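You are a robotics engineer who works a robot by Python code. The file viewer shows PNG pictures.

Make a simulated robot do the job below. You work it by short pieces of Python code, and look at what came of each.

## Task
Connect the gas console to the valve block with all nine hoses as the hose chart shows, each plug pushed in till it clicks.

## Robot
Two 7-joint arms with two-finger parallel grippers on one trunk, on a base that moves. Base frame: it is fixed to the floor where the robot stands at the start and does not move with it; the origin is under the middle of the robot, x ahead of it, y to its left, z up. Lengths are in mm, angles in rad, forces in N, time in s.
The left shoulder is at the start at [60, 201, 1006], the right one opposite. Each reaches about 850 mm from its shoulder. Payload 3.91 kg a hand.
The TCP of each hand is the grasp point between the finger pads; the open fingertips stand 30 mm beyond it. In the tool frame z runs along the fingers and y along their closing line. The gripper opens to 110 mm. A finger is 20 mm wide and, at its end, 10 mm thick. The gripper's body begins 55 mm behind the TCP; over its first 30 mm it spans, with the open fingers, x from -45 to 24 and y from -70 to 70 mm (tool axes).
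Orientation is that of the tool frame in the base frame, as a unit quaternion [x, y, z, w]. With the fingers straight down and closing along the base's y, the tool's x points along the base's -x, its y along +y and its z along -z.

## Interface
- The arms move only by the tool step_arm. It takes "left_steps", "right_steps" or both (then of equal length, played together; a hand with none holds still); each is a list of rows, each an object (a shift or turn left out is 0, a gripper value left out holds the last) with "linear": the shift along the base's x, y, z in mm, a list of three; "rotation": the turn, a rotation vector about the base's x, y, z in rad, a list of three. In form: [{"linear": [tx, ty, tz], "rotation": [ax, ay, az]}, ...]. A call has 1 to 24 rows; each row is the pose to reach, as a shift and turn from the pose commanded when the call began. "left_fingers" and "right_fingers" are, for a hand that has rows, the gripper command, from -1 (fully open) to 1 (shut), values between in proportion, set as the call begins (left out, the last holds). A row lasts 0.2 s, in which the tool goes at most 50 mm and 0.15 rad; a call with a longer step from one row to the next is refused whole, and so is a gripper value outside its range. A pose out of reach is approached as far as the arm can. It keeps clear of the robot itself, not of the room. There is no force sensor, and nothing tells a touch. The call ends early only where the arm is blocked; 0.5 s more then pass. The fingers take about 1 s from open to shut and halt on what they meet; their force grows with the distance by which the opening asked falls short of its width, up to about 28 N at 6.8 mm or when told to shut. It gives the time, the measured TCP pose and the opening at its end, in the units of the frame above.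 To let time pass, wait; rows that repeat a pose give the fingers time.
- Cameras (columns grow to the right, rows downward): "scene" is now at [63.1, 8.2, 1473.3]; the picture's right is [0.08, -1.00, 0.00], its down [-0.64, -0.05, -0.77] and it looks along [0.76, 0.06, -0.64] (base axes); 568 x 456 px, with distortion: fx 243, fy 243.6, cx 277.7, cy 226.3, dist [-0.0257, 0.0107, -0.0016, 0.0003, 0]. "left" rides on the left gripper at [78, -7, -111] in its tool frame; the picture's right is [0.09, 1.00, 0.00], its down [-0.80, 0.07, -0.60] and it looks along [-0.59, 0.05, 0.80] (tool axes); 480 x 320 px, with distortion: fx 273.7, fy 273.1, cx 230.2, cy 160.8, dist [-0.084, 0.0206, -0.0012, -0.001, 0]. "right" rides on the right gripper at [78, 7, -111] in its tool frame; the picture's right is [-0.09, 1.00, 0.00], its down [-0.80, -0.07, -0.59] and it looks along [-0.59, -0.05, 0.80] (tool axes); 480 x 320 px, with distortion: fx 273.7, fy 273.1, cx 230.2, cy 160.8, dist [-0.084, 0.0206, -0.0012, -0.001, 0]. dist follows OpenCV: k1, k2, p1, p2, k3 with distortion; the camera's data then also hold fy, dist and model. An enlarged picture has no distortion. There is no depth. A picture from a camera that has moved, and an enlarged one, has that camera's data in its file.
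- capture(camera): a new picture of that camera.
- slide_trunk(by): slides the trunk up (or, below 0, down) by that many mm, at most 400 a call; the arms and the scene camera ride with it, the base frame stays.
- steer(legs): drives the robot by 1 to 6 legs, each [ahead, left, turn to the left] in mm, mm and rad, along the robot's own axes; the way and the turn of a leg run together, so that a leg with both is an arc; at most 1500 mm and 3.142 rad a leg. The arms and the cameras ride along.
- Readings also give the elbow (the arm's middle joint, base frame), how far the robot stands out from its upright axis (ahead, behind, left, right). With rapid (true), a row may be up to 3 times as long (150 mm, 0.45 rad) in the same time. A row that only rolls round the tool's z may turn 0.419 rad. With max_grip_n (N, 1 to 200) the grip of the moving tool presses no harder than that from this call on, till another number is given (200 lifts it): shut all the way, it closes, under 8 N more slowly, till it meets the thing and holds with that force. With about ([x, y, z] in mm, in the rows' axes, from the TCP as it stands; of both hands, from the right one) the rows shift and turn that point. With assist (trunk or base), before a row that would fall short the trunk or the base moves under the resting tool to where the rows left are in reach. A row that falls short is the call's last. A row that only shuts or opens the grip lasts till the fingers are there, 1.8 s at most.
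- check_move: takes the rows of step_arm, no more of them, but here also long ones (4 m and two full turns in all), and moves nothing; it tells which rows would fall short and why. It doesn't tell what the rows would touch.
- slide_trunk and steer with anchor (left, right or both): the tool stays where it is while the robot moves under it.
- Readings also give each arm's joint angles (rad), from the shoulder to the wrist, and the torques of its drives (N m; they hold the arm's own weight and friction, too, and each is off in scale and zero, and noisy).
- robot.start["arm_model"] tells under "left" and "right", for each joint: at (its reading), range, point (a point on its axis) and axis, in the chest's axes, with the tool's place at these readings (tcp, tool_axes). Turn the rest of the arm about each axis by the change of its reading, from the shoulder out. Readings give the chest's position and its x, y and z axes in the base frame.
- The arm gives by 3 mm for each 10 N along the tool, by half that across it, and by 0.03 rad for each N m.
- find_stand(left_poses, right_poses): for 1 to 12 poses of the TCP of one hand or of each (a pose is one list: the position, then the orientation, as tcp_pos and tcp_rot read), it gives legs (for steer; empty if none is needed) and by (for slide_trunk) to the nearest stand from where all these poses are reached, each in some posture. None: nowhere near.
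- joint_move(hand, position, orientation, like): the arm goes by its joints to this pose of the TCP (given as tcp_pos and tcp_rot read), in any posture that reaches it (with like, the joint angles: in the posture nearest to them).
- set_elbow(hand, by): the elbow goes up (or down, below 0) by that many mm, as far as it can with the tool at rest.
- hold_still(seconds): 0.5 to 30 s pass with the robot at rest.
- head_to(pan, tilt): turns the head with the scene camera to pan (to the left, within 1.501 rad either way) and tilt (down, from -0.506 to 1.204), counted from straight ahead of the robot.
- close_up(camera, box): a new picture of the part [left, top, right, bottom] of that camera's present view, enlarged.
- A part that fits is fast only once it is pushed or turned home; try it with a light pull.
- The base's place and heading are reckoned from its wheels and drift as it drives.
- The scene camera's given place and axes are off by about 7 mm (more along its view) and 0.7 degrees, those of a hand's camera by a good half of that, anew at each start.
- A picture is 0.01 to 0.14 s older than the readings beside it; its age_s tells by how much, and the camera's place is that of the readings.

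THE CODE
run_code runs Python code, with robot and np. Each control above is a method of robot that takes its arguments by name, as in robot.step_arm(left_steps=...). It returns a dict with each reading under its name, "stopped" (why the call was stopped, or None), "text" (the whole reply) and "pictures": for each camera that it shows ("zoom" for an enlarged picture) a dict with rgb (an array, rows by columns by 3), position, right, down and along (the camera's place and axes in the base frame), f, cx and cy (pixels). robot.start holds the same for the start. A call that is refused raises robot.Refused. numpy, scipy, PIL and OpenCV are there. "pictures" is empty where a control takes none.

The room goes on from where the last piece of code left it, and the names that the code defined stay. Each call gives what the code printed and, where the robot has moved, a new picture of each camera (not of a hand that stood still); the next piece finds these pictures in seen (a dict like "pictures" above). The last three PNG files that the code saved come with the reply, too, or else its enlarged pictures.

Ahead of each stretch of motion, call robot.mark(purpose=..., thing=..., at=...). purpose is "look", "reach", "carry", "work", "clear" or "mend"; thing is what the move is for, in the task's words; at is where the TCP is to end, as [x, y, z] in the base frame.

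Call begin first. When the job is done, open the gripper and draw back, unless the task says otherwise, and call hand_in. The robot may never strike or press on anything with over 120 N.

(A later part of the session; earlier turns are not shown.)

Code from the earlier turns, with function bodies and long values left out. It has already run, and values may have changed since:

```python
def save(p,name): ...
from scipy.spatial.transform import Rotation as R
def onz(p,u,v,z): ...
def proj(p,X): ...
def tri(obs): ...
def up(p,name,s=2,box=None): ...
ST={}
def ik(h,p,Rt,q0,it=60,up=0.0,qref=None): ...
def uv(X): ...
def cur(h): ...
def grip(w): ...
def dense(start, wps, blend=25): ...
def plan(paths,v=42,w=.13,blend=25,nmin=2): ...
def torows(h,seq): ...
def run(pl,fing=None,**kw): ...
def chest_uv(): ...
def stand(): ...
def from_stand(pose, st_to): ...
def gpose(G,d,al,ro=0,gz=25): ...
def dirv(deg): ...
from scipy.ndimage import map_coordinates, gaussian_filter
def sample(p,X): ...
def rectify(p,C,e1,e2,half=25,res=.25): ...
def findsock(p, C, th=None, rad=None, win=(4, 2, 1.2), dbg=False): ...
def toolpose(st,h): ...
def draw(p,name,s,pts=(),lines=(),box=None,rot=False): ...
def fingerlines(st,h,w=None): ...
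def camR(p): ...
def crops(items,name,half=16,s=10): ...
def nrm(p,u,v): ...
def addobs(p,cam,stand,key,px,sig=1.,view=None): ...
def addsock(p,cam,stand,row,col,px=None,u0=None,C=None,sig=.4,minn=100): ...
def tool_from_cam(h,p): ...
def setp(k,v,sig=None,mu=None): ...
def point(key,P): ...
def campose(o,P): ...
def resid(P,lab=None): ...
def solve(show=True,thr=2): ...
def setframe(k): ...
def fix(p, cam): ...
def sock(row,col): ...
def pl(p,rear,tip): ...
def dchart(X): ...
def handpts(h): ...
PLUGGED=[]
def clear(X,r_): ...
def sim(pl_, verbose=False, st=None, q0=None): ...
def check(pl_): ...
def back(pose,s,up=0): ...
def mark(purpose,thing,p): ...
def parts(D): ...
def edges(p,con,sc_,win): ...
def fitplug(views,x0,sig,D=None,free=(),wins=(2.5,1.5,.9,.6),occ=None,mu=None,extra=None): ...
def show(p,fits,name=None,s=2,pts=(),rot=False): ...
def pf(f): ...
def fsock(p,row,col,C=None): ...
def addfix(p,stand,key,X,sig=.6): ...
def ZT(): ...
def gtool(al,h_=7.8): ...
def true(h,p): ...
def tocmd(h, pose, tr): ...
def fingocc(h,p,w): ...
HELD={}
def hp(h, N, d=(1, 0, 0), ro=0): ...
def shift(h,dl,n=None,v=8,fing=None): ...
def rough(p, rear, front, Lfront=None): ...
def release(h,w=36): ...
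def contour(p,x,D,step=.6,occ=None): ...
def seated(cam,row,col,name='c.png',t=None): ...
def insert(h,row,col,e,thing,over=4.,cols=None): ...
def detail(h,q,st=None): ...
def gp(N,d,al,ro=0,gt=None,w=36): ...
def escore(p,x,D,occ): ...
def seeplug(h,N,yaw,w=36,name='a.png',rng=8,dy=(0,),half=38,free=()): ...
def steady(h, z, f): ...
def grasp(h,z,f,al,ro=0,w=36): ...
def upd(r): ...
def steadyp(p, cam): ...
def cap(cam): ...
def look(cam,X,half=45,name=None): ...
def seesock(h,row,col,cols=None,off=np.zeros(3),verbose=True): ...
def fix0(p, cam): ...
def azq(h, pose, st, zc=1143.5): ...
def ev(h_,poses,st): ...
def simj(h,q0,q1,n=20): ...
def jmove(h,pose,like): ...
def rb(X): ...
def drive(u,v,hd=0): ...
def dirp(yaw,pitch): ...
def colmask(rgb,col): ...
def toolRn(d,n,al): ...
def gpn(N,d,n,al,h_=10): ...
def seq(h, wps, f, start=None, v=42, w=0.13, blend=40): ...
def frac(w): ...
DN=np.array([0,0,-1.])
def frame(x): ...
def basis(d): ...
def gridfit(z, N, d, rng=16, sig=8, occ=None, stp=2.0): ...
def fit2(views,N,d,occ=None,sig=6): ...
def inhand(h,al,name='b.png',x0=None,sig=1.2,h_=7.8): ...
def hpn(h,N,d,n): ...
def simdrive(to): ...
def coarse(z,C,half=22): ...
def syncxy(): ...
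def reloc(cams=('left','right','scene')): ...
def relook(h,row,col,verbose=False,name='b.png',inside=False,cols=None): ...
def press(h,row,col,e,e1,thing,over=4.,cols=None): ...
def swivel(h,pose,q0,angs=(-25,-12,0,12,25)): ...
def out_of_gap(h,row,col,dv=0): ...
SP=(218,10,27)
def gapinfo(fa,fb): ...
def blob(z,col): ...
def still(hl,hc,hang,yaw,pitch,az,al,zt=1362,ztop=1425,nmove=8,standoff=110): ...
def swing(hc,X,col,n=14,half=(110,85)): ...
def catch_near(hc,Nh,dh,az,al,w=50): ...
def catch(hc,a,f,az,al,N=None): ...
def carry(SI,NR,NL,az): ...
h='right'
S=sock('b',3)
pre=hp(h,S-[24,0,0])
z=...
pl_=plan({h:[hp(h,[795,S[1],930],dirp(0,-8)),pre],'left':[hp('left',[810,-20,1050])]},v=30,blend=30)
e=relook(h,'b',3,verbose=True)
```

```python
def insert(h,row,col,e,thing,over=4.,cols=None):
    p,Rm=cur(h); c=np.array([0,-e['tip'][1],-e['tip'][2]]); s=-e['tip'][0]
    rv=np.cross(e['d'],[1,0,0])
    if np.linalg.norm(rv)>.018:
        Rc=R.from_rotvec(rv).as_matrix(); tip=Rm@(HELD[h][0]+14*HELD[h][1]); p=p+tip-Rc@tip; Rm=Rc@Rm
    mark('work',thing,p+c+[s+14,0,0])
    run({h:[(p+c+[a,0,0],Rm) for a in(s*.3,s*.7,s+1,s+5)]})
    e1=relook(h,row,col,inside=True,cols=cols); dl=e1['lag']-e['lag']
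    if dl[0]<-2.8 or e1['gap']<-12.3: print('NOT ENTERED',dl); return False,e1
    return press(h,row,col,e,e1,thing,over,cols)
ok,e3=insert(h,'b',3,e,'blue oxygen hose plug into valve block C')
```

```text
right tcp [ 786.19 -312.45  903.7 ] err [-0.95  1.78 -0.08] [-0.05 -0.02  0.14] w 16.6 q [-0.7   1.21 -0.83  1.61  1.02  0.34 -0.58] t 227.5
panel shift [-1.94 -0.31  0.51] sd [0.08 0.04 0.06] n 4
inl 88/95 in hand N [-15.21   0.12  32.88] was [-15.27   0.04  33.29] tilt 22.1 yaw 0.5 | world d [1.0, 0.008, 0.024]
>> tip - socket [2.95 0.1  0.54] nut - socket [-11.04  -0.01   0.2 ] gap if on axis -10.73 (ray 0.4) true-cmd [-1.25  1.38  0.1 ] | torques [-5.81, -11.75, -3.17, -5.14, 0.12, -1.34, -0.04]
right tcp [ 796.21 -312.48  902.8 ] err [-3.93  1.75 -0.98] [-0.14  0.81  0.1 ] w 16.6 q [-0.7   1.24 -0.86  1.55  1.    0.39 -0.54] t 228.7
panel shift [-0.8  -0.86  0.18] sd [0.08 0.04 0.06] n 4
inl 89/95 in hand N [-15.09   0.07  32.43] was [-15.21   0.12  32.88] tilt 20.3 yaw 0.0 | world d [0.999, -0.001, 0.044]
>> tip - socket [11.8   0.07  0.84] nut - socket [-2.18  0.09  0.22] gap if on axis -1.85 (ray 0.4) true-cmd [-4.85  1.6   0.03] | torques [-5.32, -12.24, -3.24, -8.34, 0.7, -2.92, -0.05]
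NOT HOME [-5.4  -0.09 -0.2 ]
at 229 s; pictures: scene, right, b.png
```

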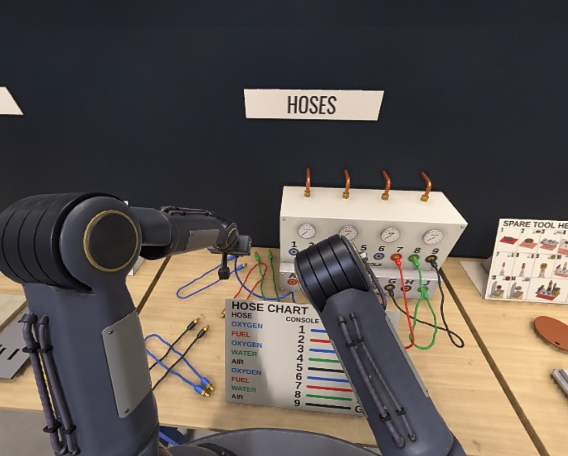

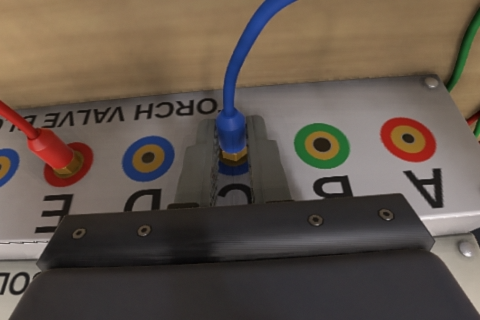

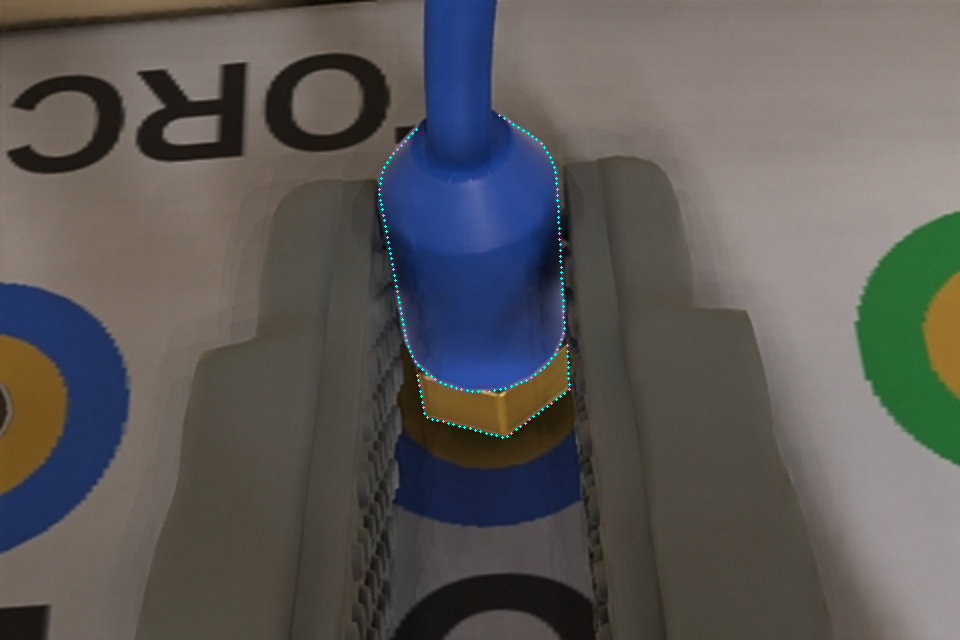

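```python
shift(h,[2.5,0,.5],n=2)
e2=relook(h,'b',3,inside=True); print(e2['lag']-e['lag'])
```

```text
right tcp [ 799.05 -313.77  903.6 ] err [-3.59  0.46 -0.68] [0.01 1.02 0.13] w 16.6 q [-0.7   1.24 -0.87  1.55  0.99  0.41 -0.53] t 229.3
panel shift [-0.63 -1.43  1.52] sd [0.08 0.04 0.06] n 4
inl 86/94 in hand N [-14.96   0.08  32.32] was [-15.09   0.07  32.43] tilt 20.4 yaw 0.1 | world d [0.999, 0.001, 0.039]
>> tip - socket [12.68  0.03  0.92] nut - socket [-1.31  0.02  0.37] gap if on axis -0.75 (ray 0.7) true-cmd [-6.22  1.45 -0.27] | torques [-6.78, -13.71, -5.21, -10.55, 0.67, -3.82, -0.01]
[-6.77 -0.24 -0.49]
at 229 s; pictures: scene, b.png
```

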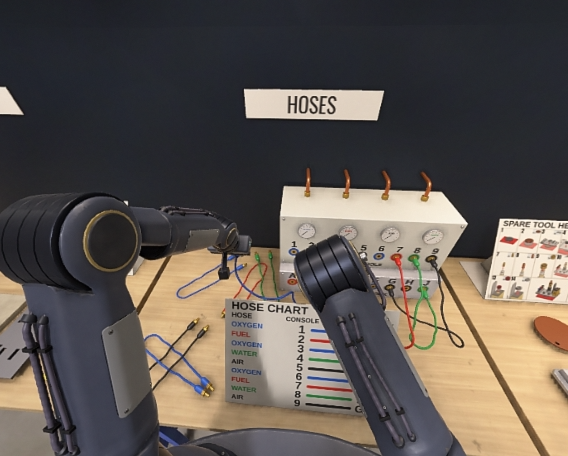

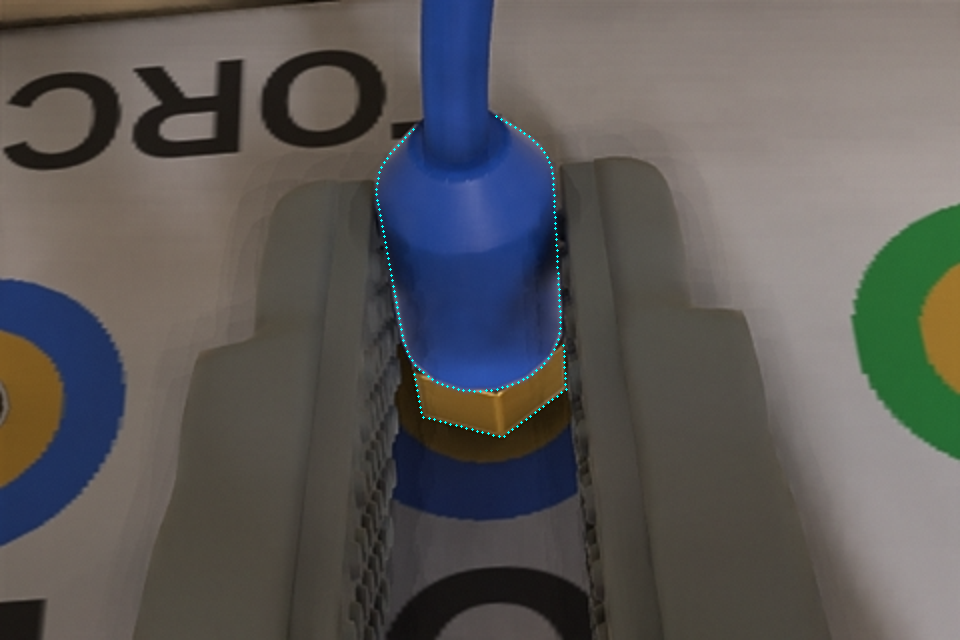

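```python
shift(h,[1.5,0,0],n=2)
e2=relook(h,'b',3,inside=True); dl=e2['lag']-e['lag']; print(dl)
mark('work','light pull on the plug in valve block C',cur(h)[0]+[dl[0]-3.5,0,0])
shift(h,[dl[0]-3.5,0,0],n=3)
e3=relook(h,'b',3,inside=True); print(e3['lag']-e['lag'])
```

```text
right tcp [ 799.27 -313.74  903.8 ] err [-4.87  0.49 -0.48] [0.05 1.26 0.12] w 16.6 q [-0.7   1.24 -0.87  1.54  0.99  0.42 -0.52] t 229.8
panel shift [-0.93  0.64  0.43] sd [0.08 0.04 0.06] n 4
inl 88/95 in hand N [-14.89   0.08  32.27] was [-14.96   0.08  32.32] tilt 20.8 yaw -0.0 | world d [1.0, -0.001, 0.026]
>> tip - socket [12.73  0.01  0.78] nut - socket [-1.27  0.02  0.42] gap if on axis -0.64 (ray 0.8) true-cmd [-7.41  1.42 -0.04] | torques [-6.46, -13.53, -5.41, -12.33, 0.91, -4.52, -0.01]
[-7.97 -0.27 -0.27]
right tcp [ 798.76 -313.67  903.6 ] err [ 6.09  0.56 -0.68] [-0.07 -0.16  0.15] w 16.6 q [-0.7   1.22 -0.84  1.57  1.    0.36 -0.56] t 230.7
panel shift [-0.49  0.25 -0.2 ] sd [0.08 0.04 0.06] n 4
inl 92/94 in hand N [-14.81   0.07  32.55] was [-14.89   0.08  32.27] tilt 22.7 yaw -0.3 | world d [1.0, -0.006, 0.017]
>> tip - socket [12.67 -0.    0.71] nut - socket [-1.33  0.08  0.47] gap if on axis -0.57 (ray 0.9) true-cmd [ 3.35  1.57 -0.37] | torques [-6.45, -11.6, -2.79, -2.32, -0.03, 0.05, -0.04]
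[ 2.79 -0.12 -0.59]
at 231 s; pictures: scene, b.png
```

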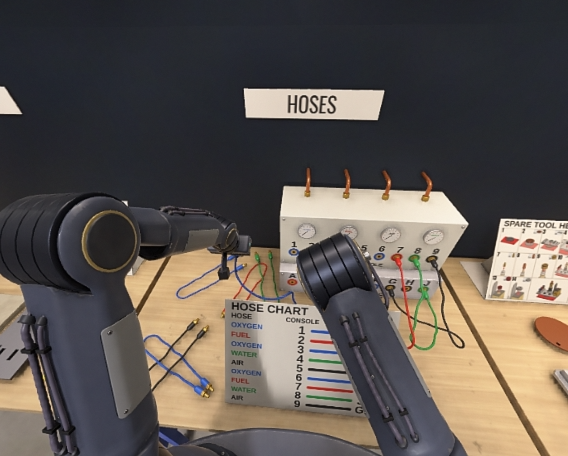

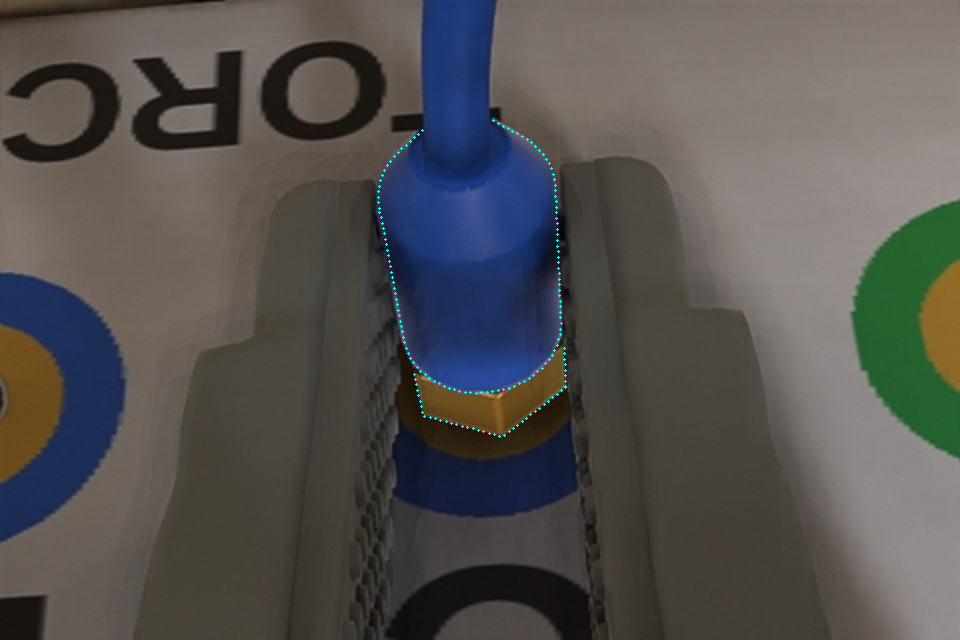

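```python
PLUGGED.append(('b',3))
def press(h,row,col,e,e1,thing,over=5.,cols=None):
    shift(h,[9+over,0,0],n=4)
    for k in range(3):
        e2=relook(h,row,col,inside=True,cols=cols); dl=e2['lag']-e['lag']
        if e2['gap']>-.95 or dl[0]<-8: break
        shift(h,[2.5,0,0],n=2)
    if e2['gap']<-1.1: print('NOT HOME',dl); return False,e2
    mark('work','light pull: '+thing,cur(h)[0]+[dl[0]-3.3,0,0])
    shift(h,[dl[0]-3.3,0,0],n=2)
    e3=relook(h,row,col,inside=True,cols=cols); dl3=e3['lag']-e['lag']
    ok=dl3[0]>1.7 and e3['gap']>-1.2; print('HOLDS' if ok else 'LOOSE?','push lag',dl,'pull lag',dl3)
    if ok and (row,col) not in PLUGGED: PLUGGED.append((row,col))
    return ok,e3
_ins=insert
def insert(h,row,col,e,thing,over=5.,cols=None): return _ins(h,row,col,e,thing,over,cols)
wR=out_of_gap('right','b',3,-90)+[hp('right',[730,-470,1160],dirp(-10,0))]
S=sock('c',1); pre=hp('left',S-[26,0,0]); n=13
A=seq('right',wR,frac([.5]+[1]*10+[.6,.3]),blend=30); B=seq('left',[(pre[0]+[-20,20,8],pre[1]),pre],frac([0]*4+[.4]+[1]*6+[.6,.3]),blend=30)
pl_={'right':A,'left':B}; Q=sim(pl_); print(Q)
if check(pl_):
    mark('clear','blue oxygen hose plug in C',wR[-1][0]); release('right',36)
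    mark('carry','blue oxygen hose plug to console 1',hp('left',S)[0]); run(pl_)
    e=relook('left','c',1,verbose=True)
```

```text
right largest step 0.73
left largest step 0.62
13 rows: l.chart=21@8 l.con=41@12 l.table=231@12 l.wall=230@12 l.plugs=170@12 l.ik=-0@10 l.lim=92@0 r.chart=32@3 r.con=51@2 r.table=140@0 r.wall=236@0 r.plugs=81@0 r.ik=-0@1 r.lim=87@0 b.arms=148@10
{'left': array([-0.74,  0.97, -0.48,  1.49, -0.36,  0.41,  0.72]), 'right': array([-1.1 ,  0.52, -1.39,  1.7 ,  0.23,  0.86, -0.14])}
every row is in reach
right tcp [ 792.4  -314.35  902.9 ] err [-0.27 -0.12 -1.38] [-0.2  -0.25  0.13] w 35.6 q [-0.7   1.22 -0.84  1.58  1.    0.36 -0.56] t 231.6
right tcp [ 704.95 -466.16 1184.3 ] err [ 0.81 -0.64  0.01] [ 0.06 -0.08  0.09] w 35.6 q [-1.13  0.71 -1.6   1.7   0.56  0.94 -0.39] t 235.4
left tcp [ 806.34 -198.14 1017.5 ] err [ 1.01 -1.86  0.23] [ 0.   -0.04 -0.05] w 15.7 q [-0.73  0.96 -0.48  1.49 -0.37  0.41  0.73] t 235.4
   c 1 [ 0.    0.28 -0.63] 98 0.16 [18.15 11.12]
   c 2 [ 0.   -0.1  -0.71] 180 0.1 [18.26 11.2 ]
   c 3 [ 0.   -0.27 -0.66] 180 0.11 [18.23 11.19]
panel shift [-1.18  0.32 -0.16] sd [0.15 0.07 0.07] n 3
inl 98/112 in hand N [-16.34   0.2   35.95] was [-16.54  -0.01  36.17] tilt 31.8 yaw 0.3 | world d [1.0, 0.003, -0.007]
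>> tip - socket [-12.7   -1.78   0.85] nut - socket [-26.7   -1.82   0.96]  true-cmd [-0.44 -1.95  0.83] | torques [-4.64, -14.37, -0.35, -5.52, 0.0, -0.53, 0.06]
at 235 s; pictures: scene, right, left, b.png
```

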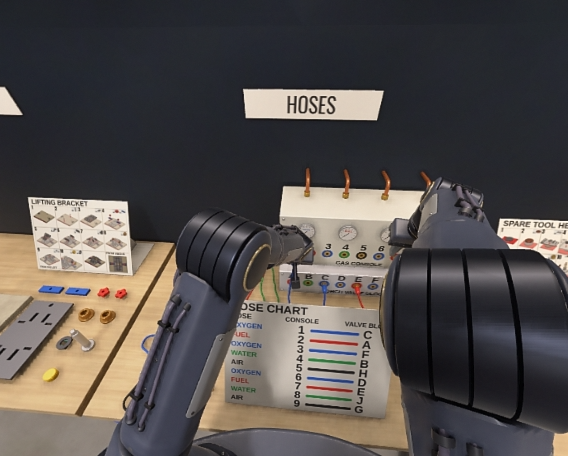

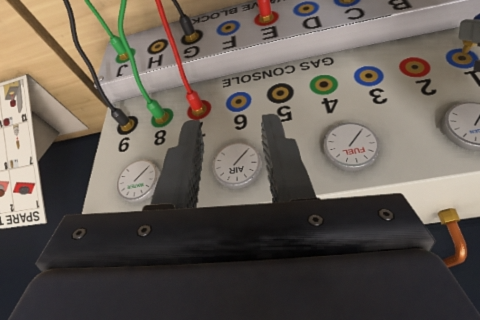

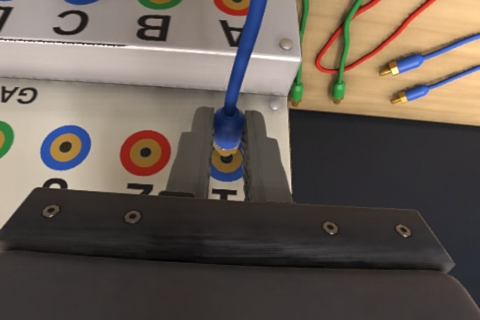

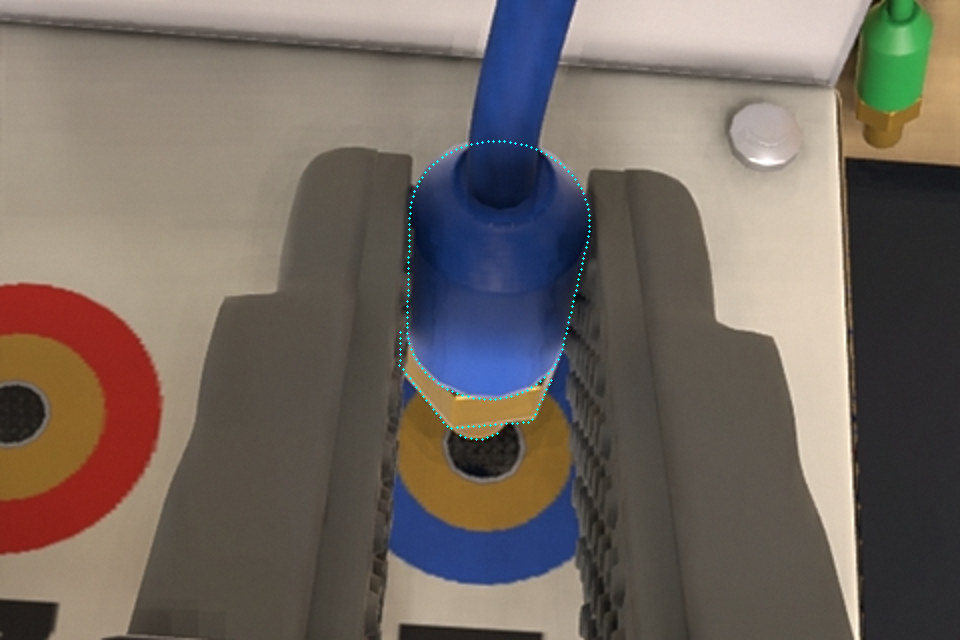

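```python
ok,e3=insert('left','c',1,e,'blue oxygen hose plug into console 1')
fL=cap('left')
for n,(a,b_) in dict(bf2=((428,58),(380,71)),bf1=((430,88),(391,100))).items(): print(n,rough(fL,a,b_))
up(fL,'a.png',2)
```

```text
left tcp [ 822.41 -197.48 1016.9 ] err [-0.62 -2.99  0.48] [-0.09 -0.13 -0.2 ] w 15.7 q [-0.69  0.99 -0.45  1.42 -0.37  0.44  0.69] t 236.5
panel shift [-0.69  0.21 -1.29] sd [0.17 0.09 0.08] n 3
inl 92/101 in hand N [-16.33   0.14  35.78] was [-16.34   0.2   35.95] tilt 31.3 yaw 0.6 | world d [1.0, 0.004, 0.002]
>> tip - socket [ 4.32 -0.02  0.43] nut - socket [-9.68 -0.08  0.4 ] gap if on axis -8.85 (ray 0.9) true-cmd [-1.03 -1.76  0.96] | torques [-3.27, -13.66, -1.98, -5.81, -0.23, -0.62, 0.12]
left tcp [ 831.56 -196.06 1017.9 ] err [-5.47 -1.56  1.48] [-0.1   0.49 -0.24] w 15.7 q [-0.66  1.   -0.43  1.37 -0.36  0.48  0.67] t 237.6
panel shift [-0.82  0.12 -0.63] sd [0.17 0.1  0.09] n 3
inl 95/103 in hand N [-16.27   0.13  35.72] was [-16.33   0.14  35.78] tilt 31.3 yaw 0.5 | world d [1.0, 0.005, -0.009]
>> tip - socket [12.69 -0.11  0.34] nut - socket [-1.31 -0.18  0.47] gap if on axis -0.35 (ray 1.1) true-cmd [-6.34 -1.96  1.37] | torques [-1.89, -14.69, -2.97, -9.77, -0.71, -2.09, 0.0]
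left tcp [ 831.21 -195.84 1017.4 ] err [ 3.39 -1.34  0.98] [-0.17 -0.12 -0.33] w 15.7 q [-0.67  1.   -0.44  1.39 -0.36  0.45  0.68] t 238.3
panel shift [-0.57  0.07 -0.74] sd [0.17 0.1  0.09] n 3
inl 96/105 in hand N [-16.25   0.12  35.7 ] was [-16.27   0.13  35.72] tilt 31.4 yaw 0.5 | world d [1.0, 0.003, 0.002]
>> tip - socket [12.38 -0.03  0.39] nut - socket [-1.62 -0.08  0.36] gap if on axis -0.87 (ray 0.8) true-cmd [ 2.28 -1.73  0.82] | torques [-4.19, -13.99, -0.62, -4.29, 0.02, 0.07, 0.11]
HOLDS push lag [-5.91 -0.01  0.54] pull lag [ 2.72  0.23 -0.01]
bf2 (array([951.68,   9.11, 829.  ]), np.float64(-54.91769281572657))
bf1 (array([1007.48,   55.77,  829.  ]), np.float64(-45.79167539088124))
at 238 s; pictures: scene, left, b.png, a.png
```

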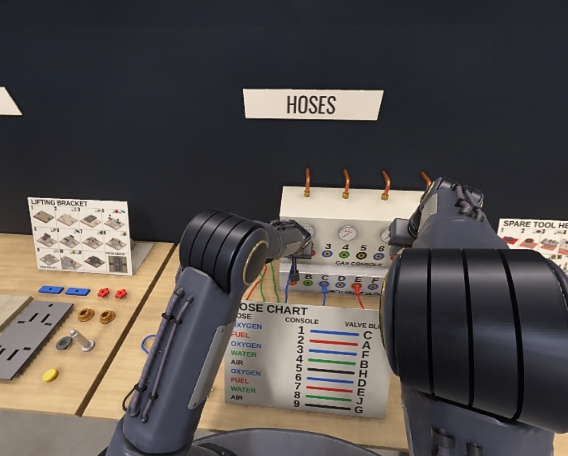

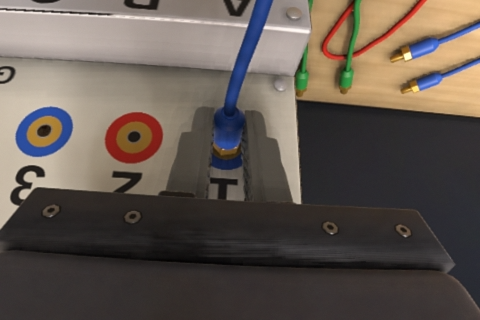

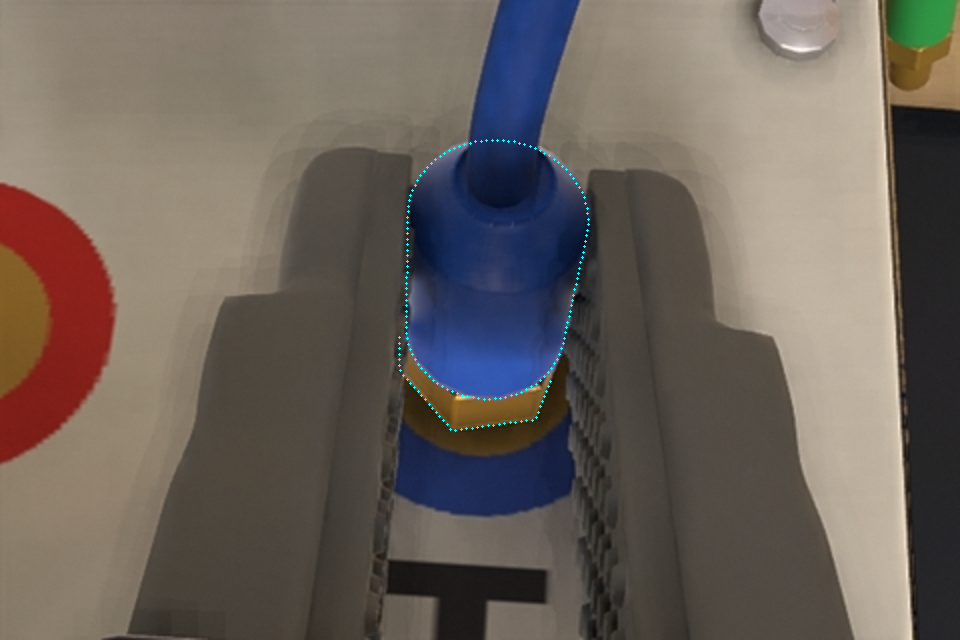

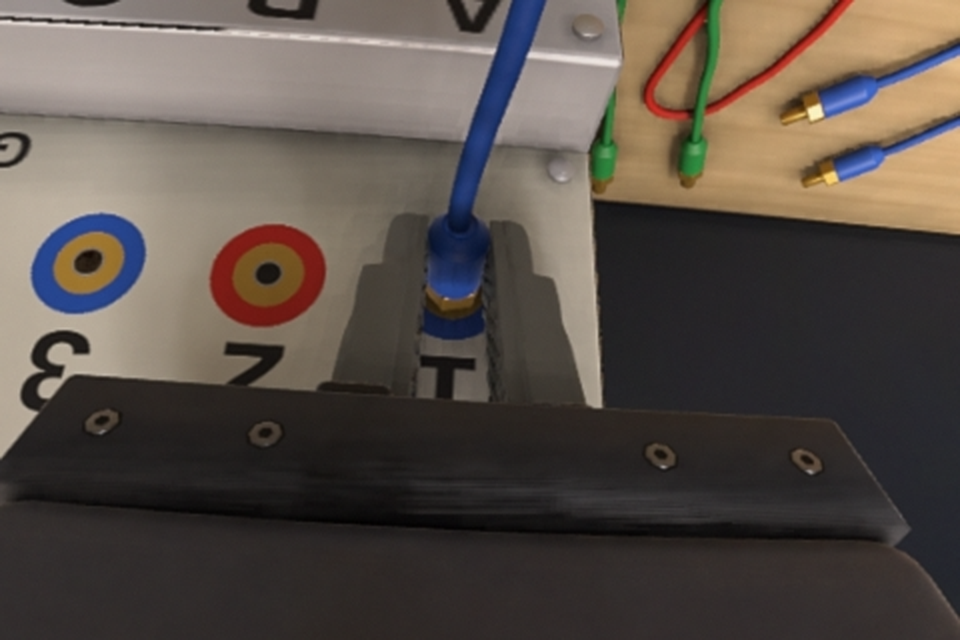

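```python
hovL=from_stand(gpn([600,400,1150],DN,dirv(-52),31),SP)
hovR=from_stand(gp(np.array([800,110,1150]),dirv(-50),28),SP); print(hovL[0],hovR[0])
bL=back(cur('left'),50)
pl_=plan({'left':[bL,gp(np.array([770,-130,1120]),dirp(10,-15),31),gp(np.array([740,-20,1160]),dirp(55,-50),31,ro=10),hovL],'right':[hovR]},v=45,w=.145,blend=30); Q=sim(pl_); print(Q)
if check(pl_):
    mark('clear','blue oxygen hose plug in 1',bL[0]); release('left',36)
    mark('reach','blue oxygen hose, plug for valve block F',[925,45,850]); run(pl_)
    z=look('scene',[760,-280,930],170); up(z,'a.png',2)
    if simdrive(SP)>20:
        drive(*SP); syncxy()
        Zl=look('scene',[880,100,830],220); up(Zl,'c.png',2)
```

```text
[ 713.03  -11.54 1182.52] [ 758.36 -350.36 1173.38]
19 rows: l.chart=52@1 l.con=30@0 l.table=249@0 l.wall=219@0 l.plugs=87@0 l.ik=-0@2 l.lim=47@11 r.chart=143@9 r.con=81@18 r.table=268@5 r.wall=222@18 r.plugs=223@18 r.ik=-0@4 r.lim=66@18 b.arms=117@1
{'left': array([-0.11,  0.47, -0.51,  1.52,  0.92,  1.4 ,  1.11]), 'right': array([-0.99,  1.05, -1.25,  1.19,  0.14,  1.35,  1.36])}
every row is in reach
left tcp [ 827.36 -195.05 1014.8 ] err [-0.46 -0.56 -1.62] [-0.22 -0.37  0.14] w 35.5 q [-0.68  1.   -0.45  1.4  -0.36  0.45  0.7 ] t 239.2
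left tcp [ 713.66  -13.46 1182.4 ] err [ 0.63 -1.92 -0.12] [ 0.13  0.18 -0.  ] w 35.5 q [-0.06  0.45 -0.42  1.53  0.89  1.37  1.14] t 244.1
right tcp [ 760.01 -349.27 1172.4 ] err [ 1.64  1.09 -0.98] [-0.18  0.15 -0.02] w 35.6 q [-1.01  1.36 -1.76  1.19  0.68  1.48  1.03] t 244.1
l.chart=102 l.con=152 l.table=267 l.wall=279 l.plugs=211 r.chart=132 r.con=29 r.table=267 r.wall=194 r.plugs=112 legL=47 legR=287
left carried cmd - measured [-2.24  3.56  1.32] [ 0.08 -0.17  0.29]
right carried cmd - measured [-1.31  5.33  0.38] [ 0.26 -0.08  0.27]
drive None [219.    14.72  27.42] 246.2
at 246 s; pictures: scene, right, left, a.png, c.png
```

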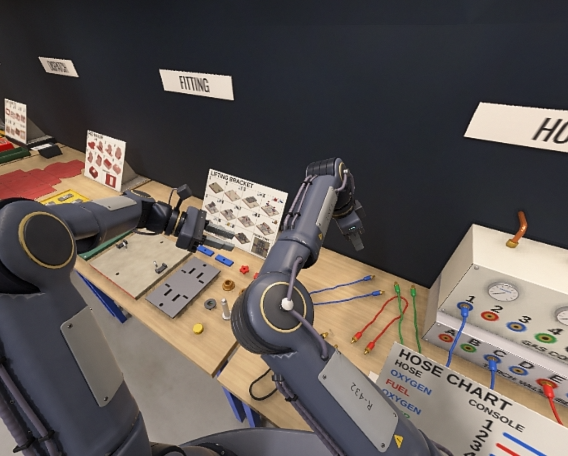

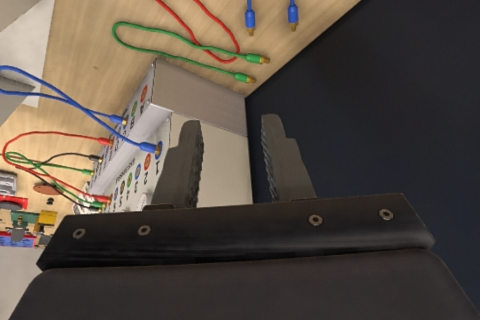

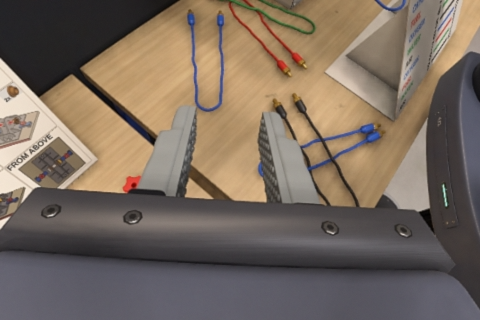

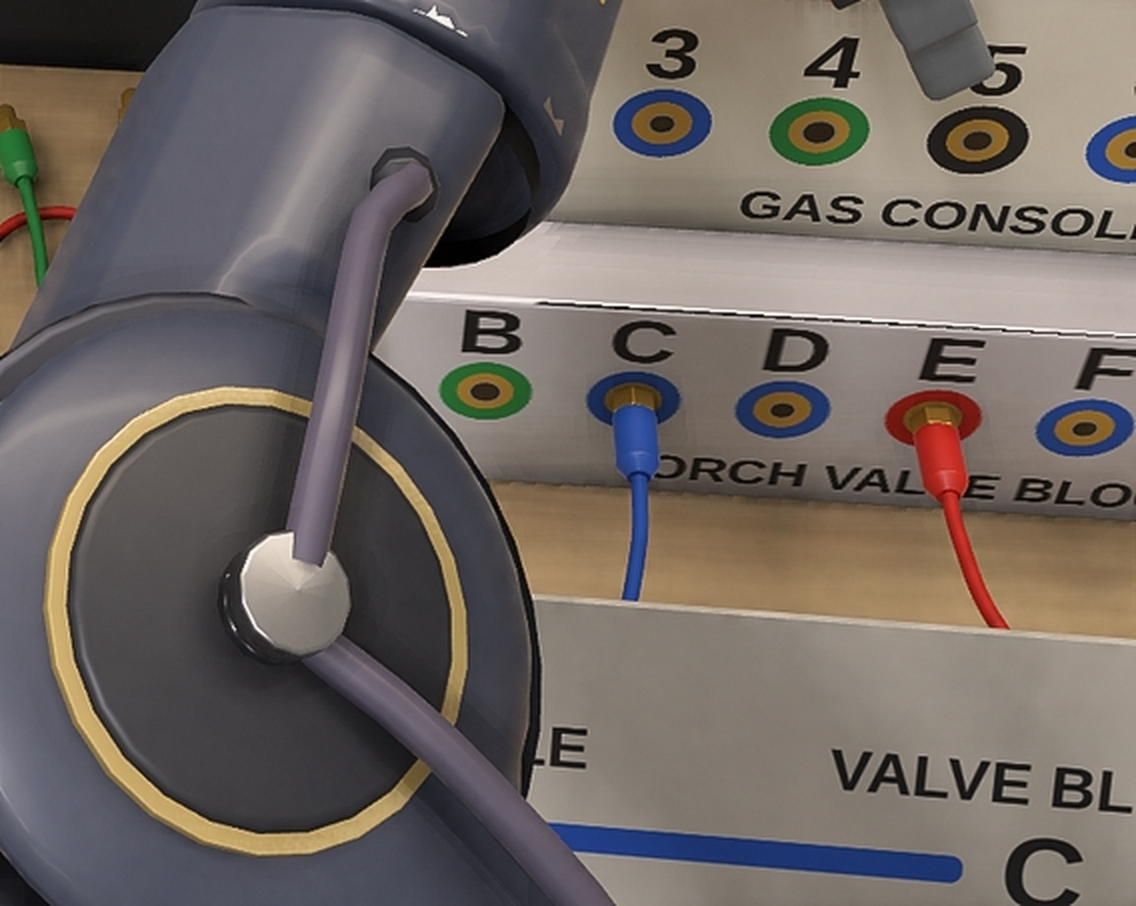

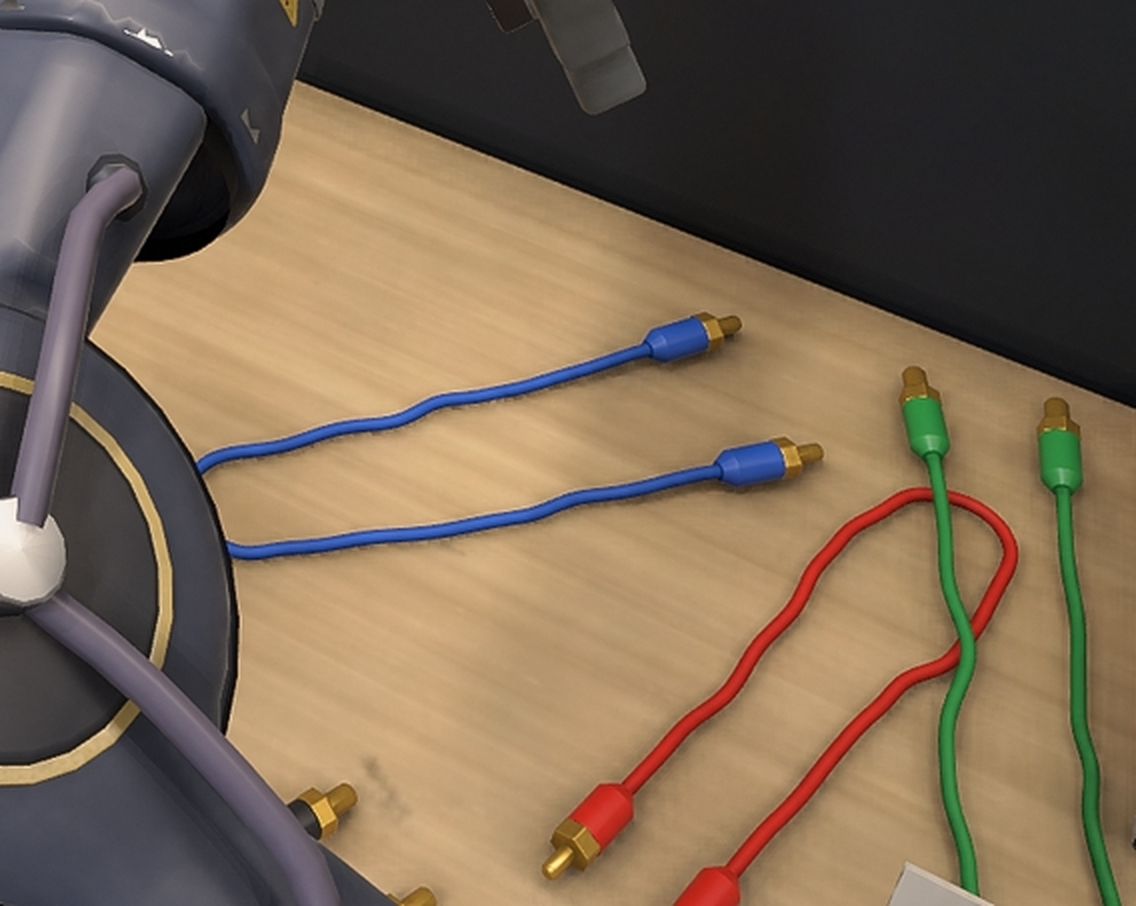

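```python
h='right'; z,f=seeplug('scene',*rough(Zl,(720/2,470/2),(820/2,452/2)),rng=5); N=f['N']; yaw=np.degrees(f['x'][3])
g=gp(N,dirv(yaw),28)
pl_=plan({h:[back(g,38,40),back(g,38)]},v=42,blend=40); Q=sim(pl_); print(Q[h],uv(ST['right_elbow'])); sim({h:[g]},q0=Q)
if check(pl_):
    mark('reach','blue oxygen hose, plug for valve block F',g[0]); run(pl_); z,f=seeplug(h,N,yaw,rng=5); print(detail(h,ST['right_joint angles']))
```

```text
N [932.81  11.68 829.02] yaw/pitch/roll [-47.45   1.29  -0.48] inl 224/234 sd [0.19 0.08 0.2 ] [0.33 0.51]
10 rows: r.chart=111@9 r.con=156@9 r.table=103@9 r.wall=98@9 r.plugs=196@8 r.ik=-0@6 r.lim=59@0 b.arms=131@0
[-0.48  1.45 -1.11  1.18  0.4   0.75  1.18] [ 415.93  156.68 1301.4 ]
1 rows: r.chart=90@0 r.con=143@0 r.table=70@0 r.wall=86@0 r.plugs=195@0 r.ik=-0@0 r.lim=56@0 b.arms=250@0
every row is in reach
right tcp [901.95  47.98 885.7 ] err [ 2.44  0.02 -0.26] [-0.16  0.29 -0.33] w 35.6 q [-0.54  1.66 -1.46  1.18  0.9   0.9   0.94] t 249.4
N [930.84  12.76 829.05] yaw/pitch/roll [-47.73   0.4   -0.29] inl 186/190 sd [0.22 0.26 0.19] [0.24 0.4 ]
upper2=107 upper1=109 upper3=125 fore6=130 | elbow [ 544.  149. 1172.]
at 249 s; pictures: scene, right, a.png
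```

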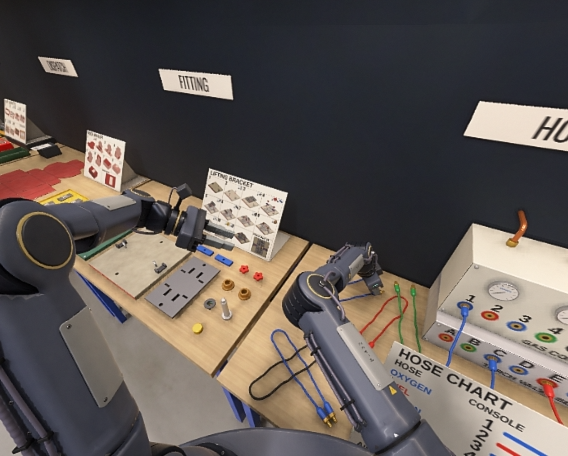

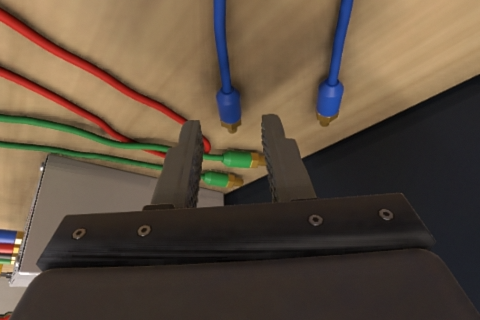

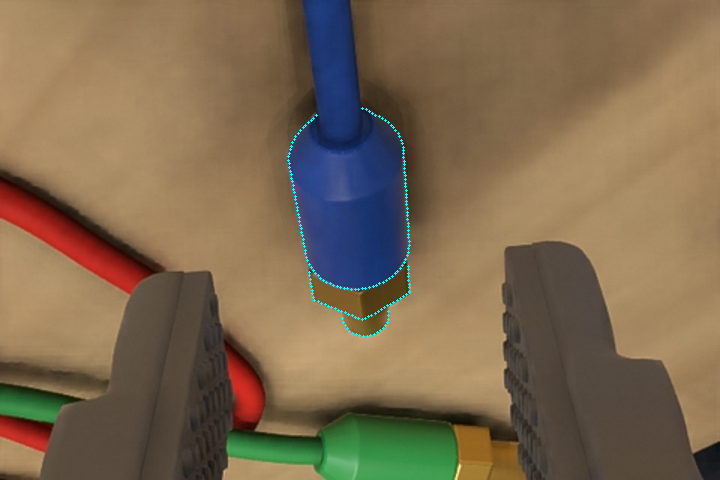

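```python
SG=-21.7
grasp(h,z,f,28); zi,fi=inhand(h,28,name='a.png')
top=np.array([765,165])+62*dirv(55)[:2]
wp=[hp(h,[925,20,890],dirv(-45)),hp(h,[860,110,1080],dirp(-10,15)),hp(h,[*top,1325],dirp(40,45))]
pl_=plan({h:wp},v=42,w=.14,blend=50); Q=sim(pl_); print(Q[h])
if 14<ST['right_grip_width']<17.5 and check(pl_):
    mark('carry','blue oxygen hose, lifted by one end',wp[-1][0]); run(pl_); print(uv(ST['right_elbow']))
    Zl=look('scene',[830,130,860],220); up(Zl,'c.png',2)
```

```text
4 rows: r.chart=93@3 r.con=144@3 r.table=69@3 r.wall=90@3 r.plugs=196@2 r.ik=-0@1 r.lim=42@0 b.arms=208@0
right tcp [908.81  38.04 851.  ] err [ 0.4   2.14 -1.03] [-0.23  0.16 -0.21] w 35.6 q [-0.48  1.73 -1.45  1.14  0.95  0.85  0.94] t 250.5
right tcp [909.06  37.53 851.3 ] err [ 0.65  1.63 -0.73] [-0.33  0.26 -0.1 ] w 15.4 q [-0.48  1.72 -1.46  1.14  0.95  0.85  0.94] t 251.3
inl 106/116 in hand N [-18.02   0.16  35.32] was [-17.38   0.    35.72] tilt 27.8 yaw 0.1 | world d [0.675, -0.738, 0.004]
15 rows: r.chart=102@0 r.con=145@0 r.table=90@0 r.wall=93@0 r.plugs=190@1 r.ik=-0@9 r.lim=39@0 b.arms=151@6
[-1.29  0.36 -1.09  1.81 -0.03 -0.04 -0.  ]
every row is in reach
right tcp [ 771.2   191.95 1317.4 ] err [ 0.46  1.4  -0.8 ] [ 0.07 -0.22 -0.14] w 15.4 q [-1.28  0.34 -1.07  1.81  0.5  -0.04 -0.54] t 254.9
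[ 395.98 -130.01 1477.9 ]
at 255 s; pictures: scene, right, a.png, c.png
```

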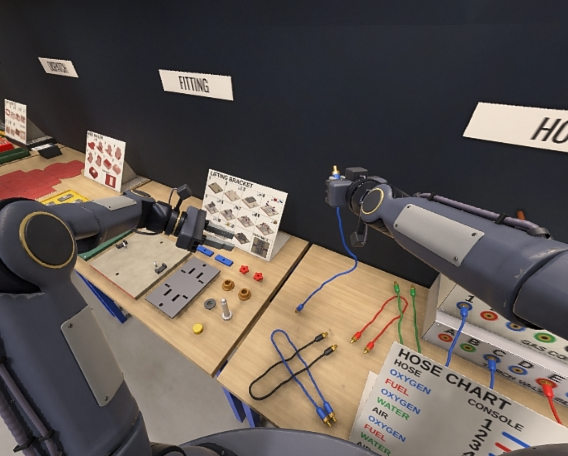

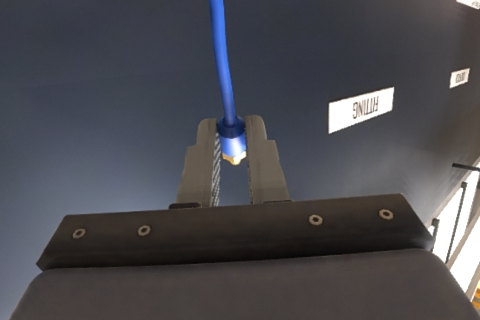

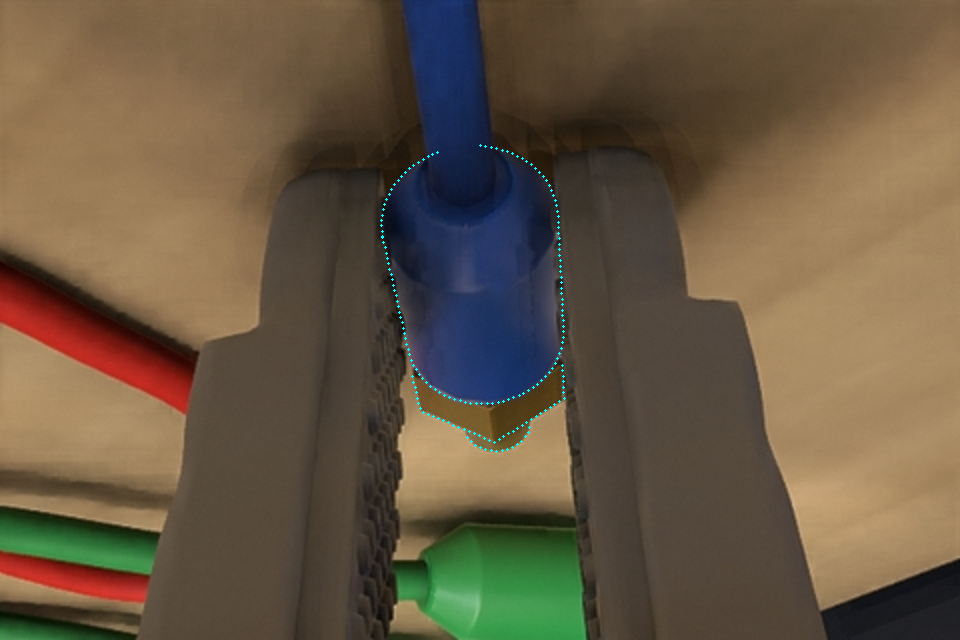

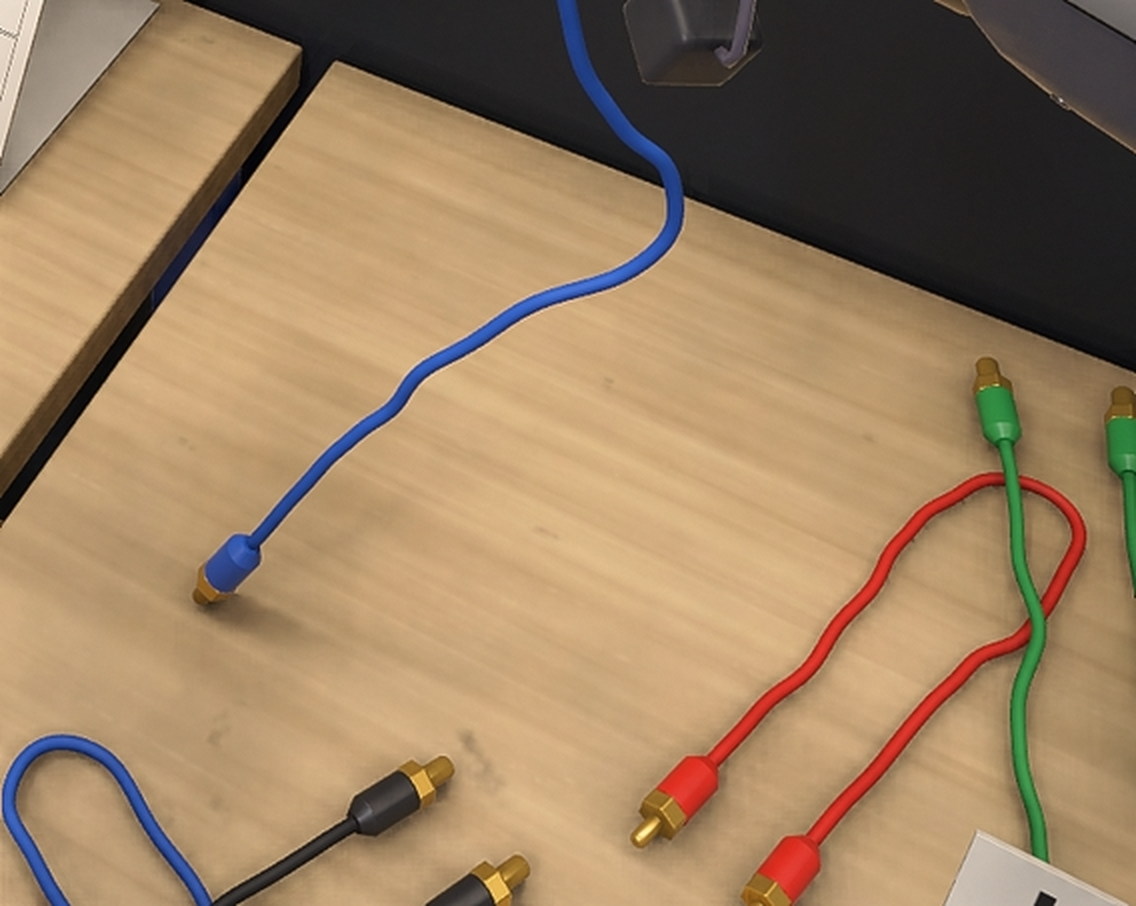

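```python
def liftoff(hl,hc,hang,yaw,pitch,az,al,z0=1335,ztop=1425,off=None,standoff=80):
    off=60*dirv(yaw+14)[:2] if off is None else np.array(off); T=lambda z_: hp(hl,[*(np.array(hang)+off),z_],dirp(yaw,pitch))
    A=seq(hl,[T(z0)],frac([.6,1,1,1,.8,.5]))+[T(z0+(ztop-z0)*t) for t in frac([.8,.8,.7,.6,.6,.6,.7,.8,1,1.1,1.1,.9,.5])]
    gc=gpn([*hang,834+ztop-1365],DN,dirv(az),al); w2=back(gc,standoff)
    return {hl:A,hc:seq(hc,[back(gc,standoff+70,20),w2],frac([.5]+[1]*16+[.7,.3]))},gc
tip=onz(Zl,201/2,599/2,823); print(tip)
hang=tip[:2]+[4,-8]
pl_,gc=liftoff('right','left',hang,48,48,-52,31); Q=sim(pl_); print(Q)
if check(pl_):
    mark('reach','blue oxygen hose, hanging plug for console 3',gc[0]); run(pl_,fing={'left':grip(60)})
    M=swing('left',[*hang,915],'blue',n=16,half=(70,70))
```

```text
[698.48 247.34 823.  ]
right largest step 0.48
left largest step 0.34
19 rows: l.chart=327@18 l.con=517@18 l.table=142@18 l.wall=366@18 l.plugs=545@18 l.ik=-0@0 l.lim=64@0 r.chart=176@18 r.con=321@0 r.table=267@18 r.wall=272@0 r.plugs=411@0 r.ik=-0@17 r.lim=67@18 b.arms=174@5
{'left': array([-0.1 ,  0.92, -0.34,  1.7 ,  1.3 ,  1.  ,  0.61]), 'right': array([-1.58,  0.5 , -1.31,  1.57,  0.55,  0.23, -0.42])}
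every row is in reach
right tcp [ 707.56  264.67 1416.6 ] err [2.65 1.19 0.43] [0.13 0.17 0.08] w 15.4 q [-1.59  0.51 -1.33  1.57  0.63  0.25 -0.48] t 260.6
left tcp [648.98 309.47 967.5 ] err [ 1.56 -0.35 -0.93] [0.02 0.16 0.28] w 59.8 q [-0.03  0.9  -0.24  1.7   1.24  0.93  0.64] t 260.6
middle of the sleeve [677.19 260.38 920.36] [0.2 0.2]
left amplitudes [0.1 0. ] azimuth -33.0
scene amplitudes [0. 0.] azimuth -56.0
at 261 s; pictures: scene, right, left, a.png
```

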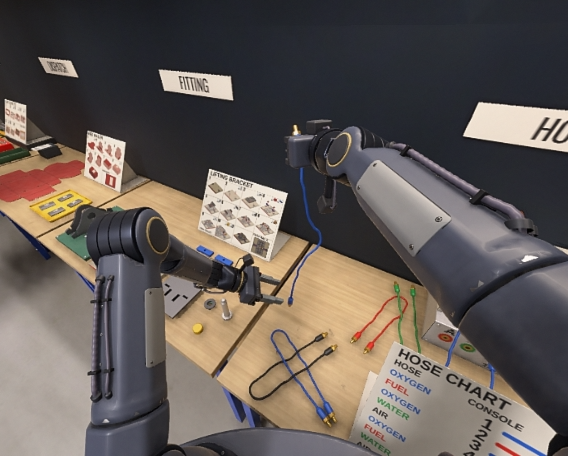

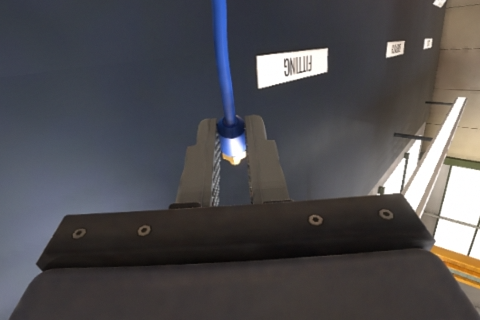

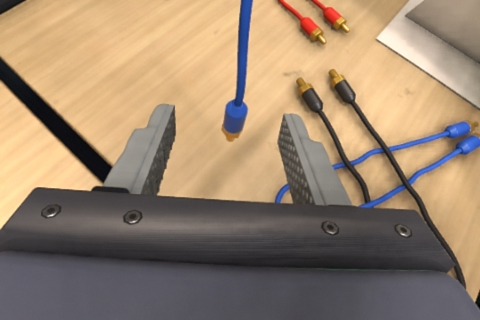

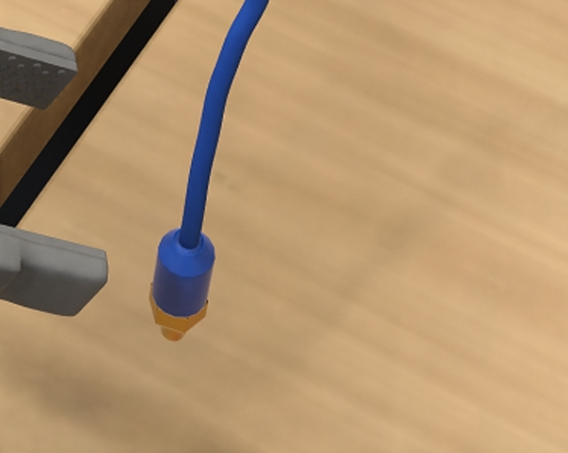

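```python
def where(hc,X,col,half=70):
    a=look(hc,X,half); b_=look('scene',X,half); M,e_=tri([(a,*blob(a,col)),(b_,*blob(b_,col))]); return M,e_[0],a
def sample(hc,X,col,n=4):
    L=[]
    for i in range(n):
        upd(robot.hold_still(seconds=.5)); M,e_,a=where(hc,X,col); L.append(M); print(ST['clock'],M,round(e_,1))
    save(a,'a.png'); return np.array(L)
def sample_im(p,X):
    q=np.atleast_2d(proj(p,X.reshape(-1,3))); im=p['rgb'].astype(float)
    out=np.stack([map_coordinates(im[...,c],[q[:,1],q[:,0]],order=1,mode='constant',cval=np.nan) for c in range(3)],-1)
    return out.reshape(X.shape[:-1]+(3,))
watch=sample; sample=sample_im
L=watch('left',[695,245,920],'blue')
```

```text
261.2 [677.21 260.29 920.37] 0.1
261.7 [677.27 260.24 920.4 ] 0.2
262.2 [677.28 260.29 920.35] 0.2
262.8 [677.29 260.24 920.34] 0.2
at 263 s; pictures: scene, a.png
```

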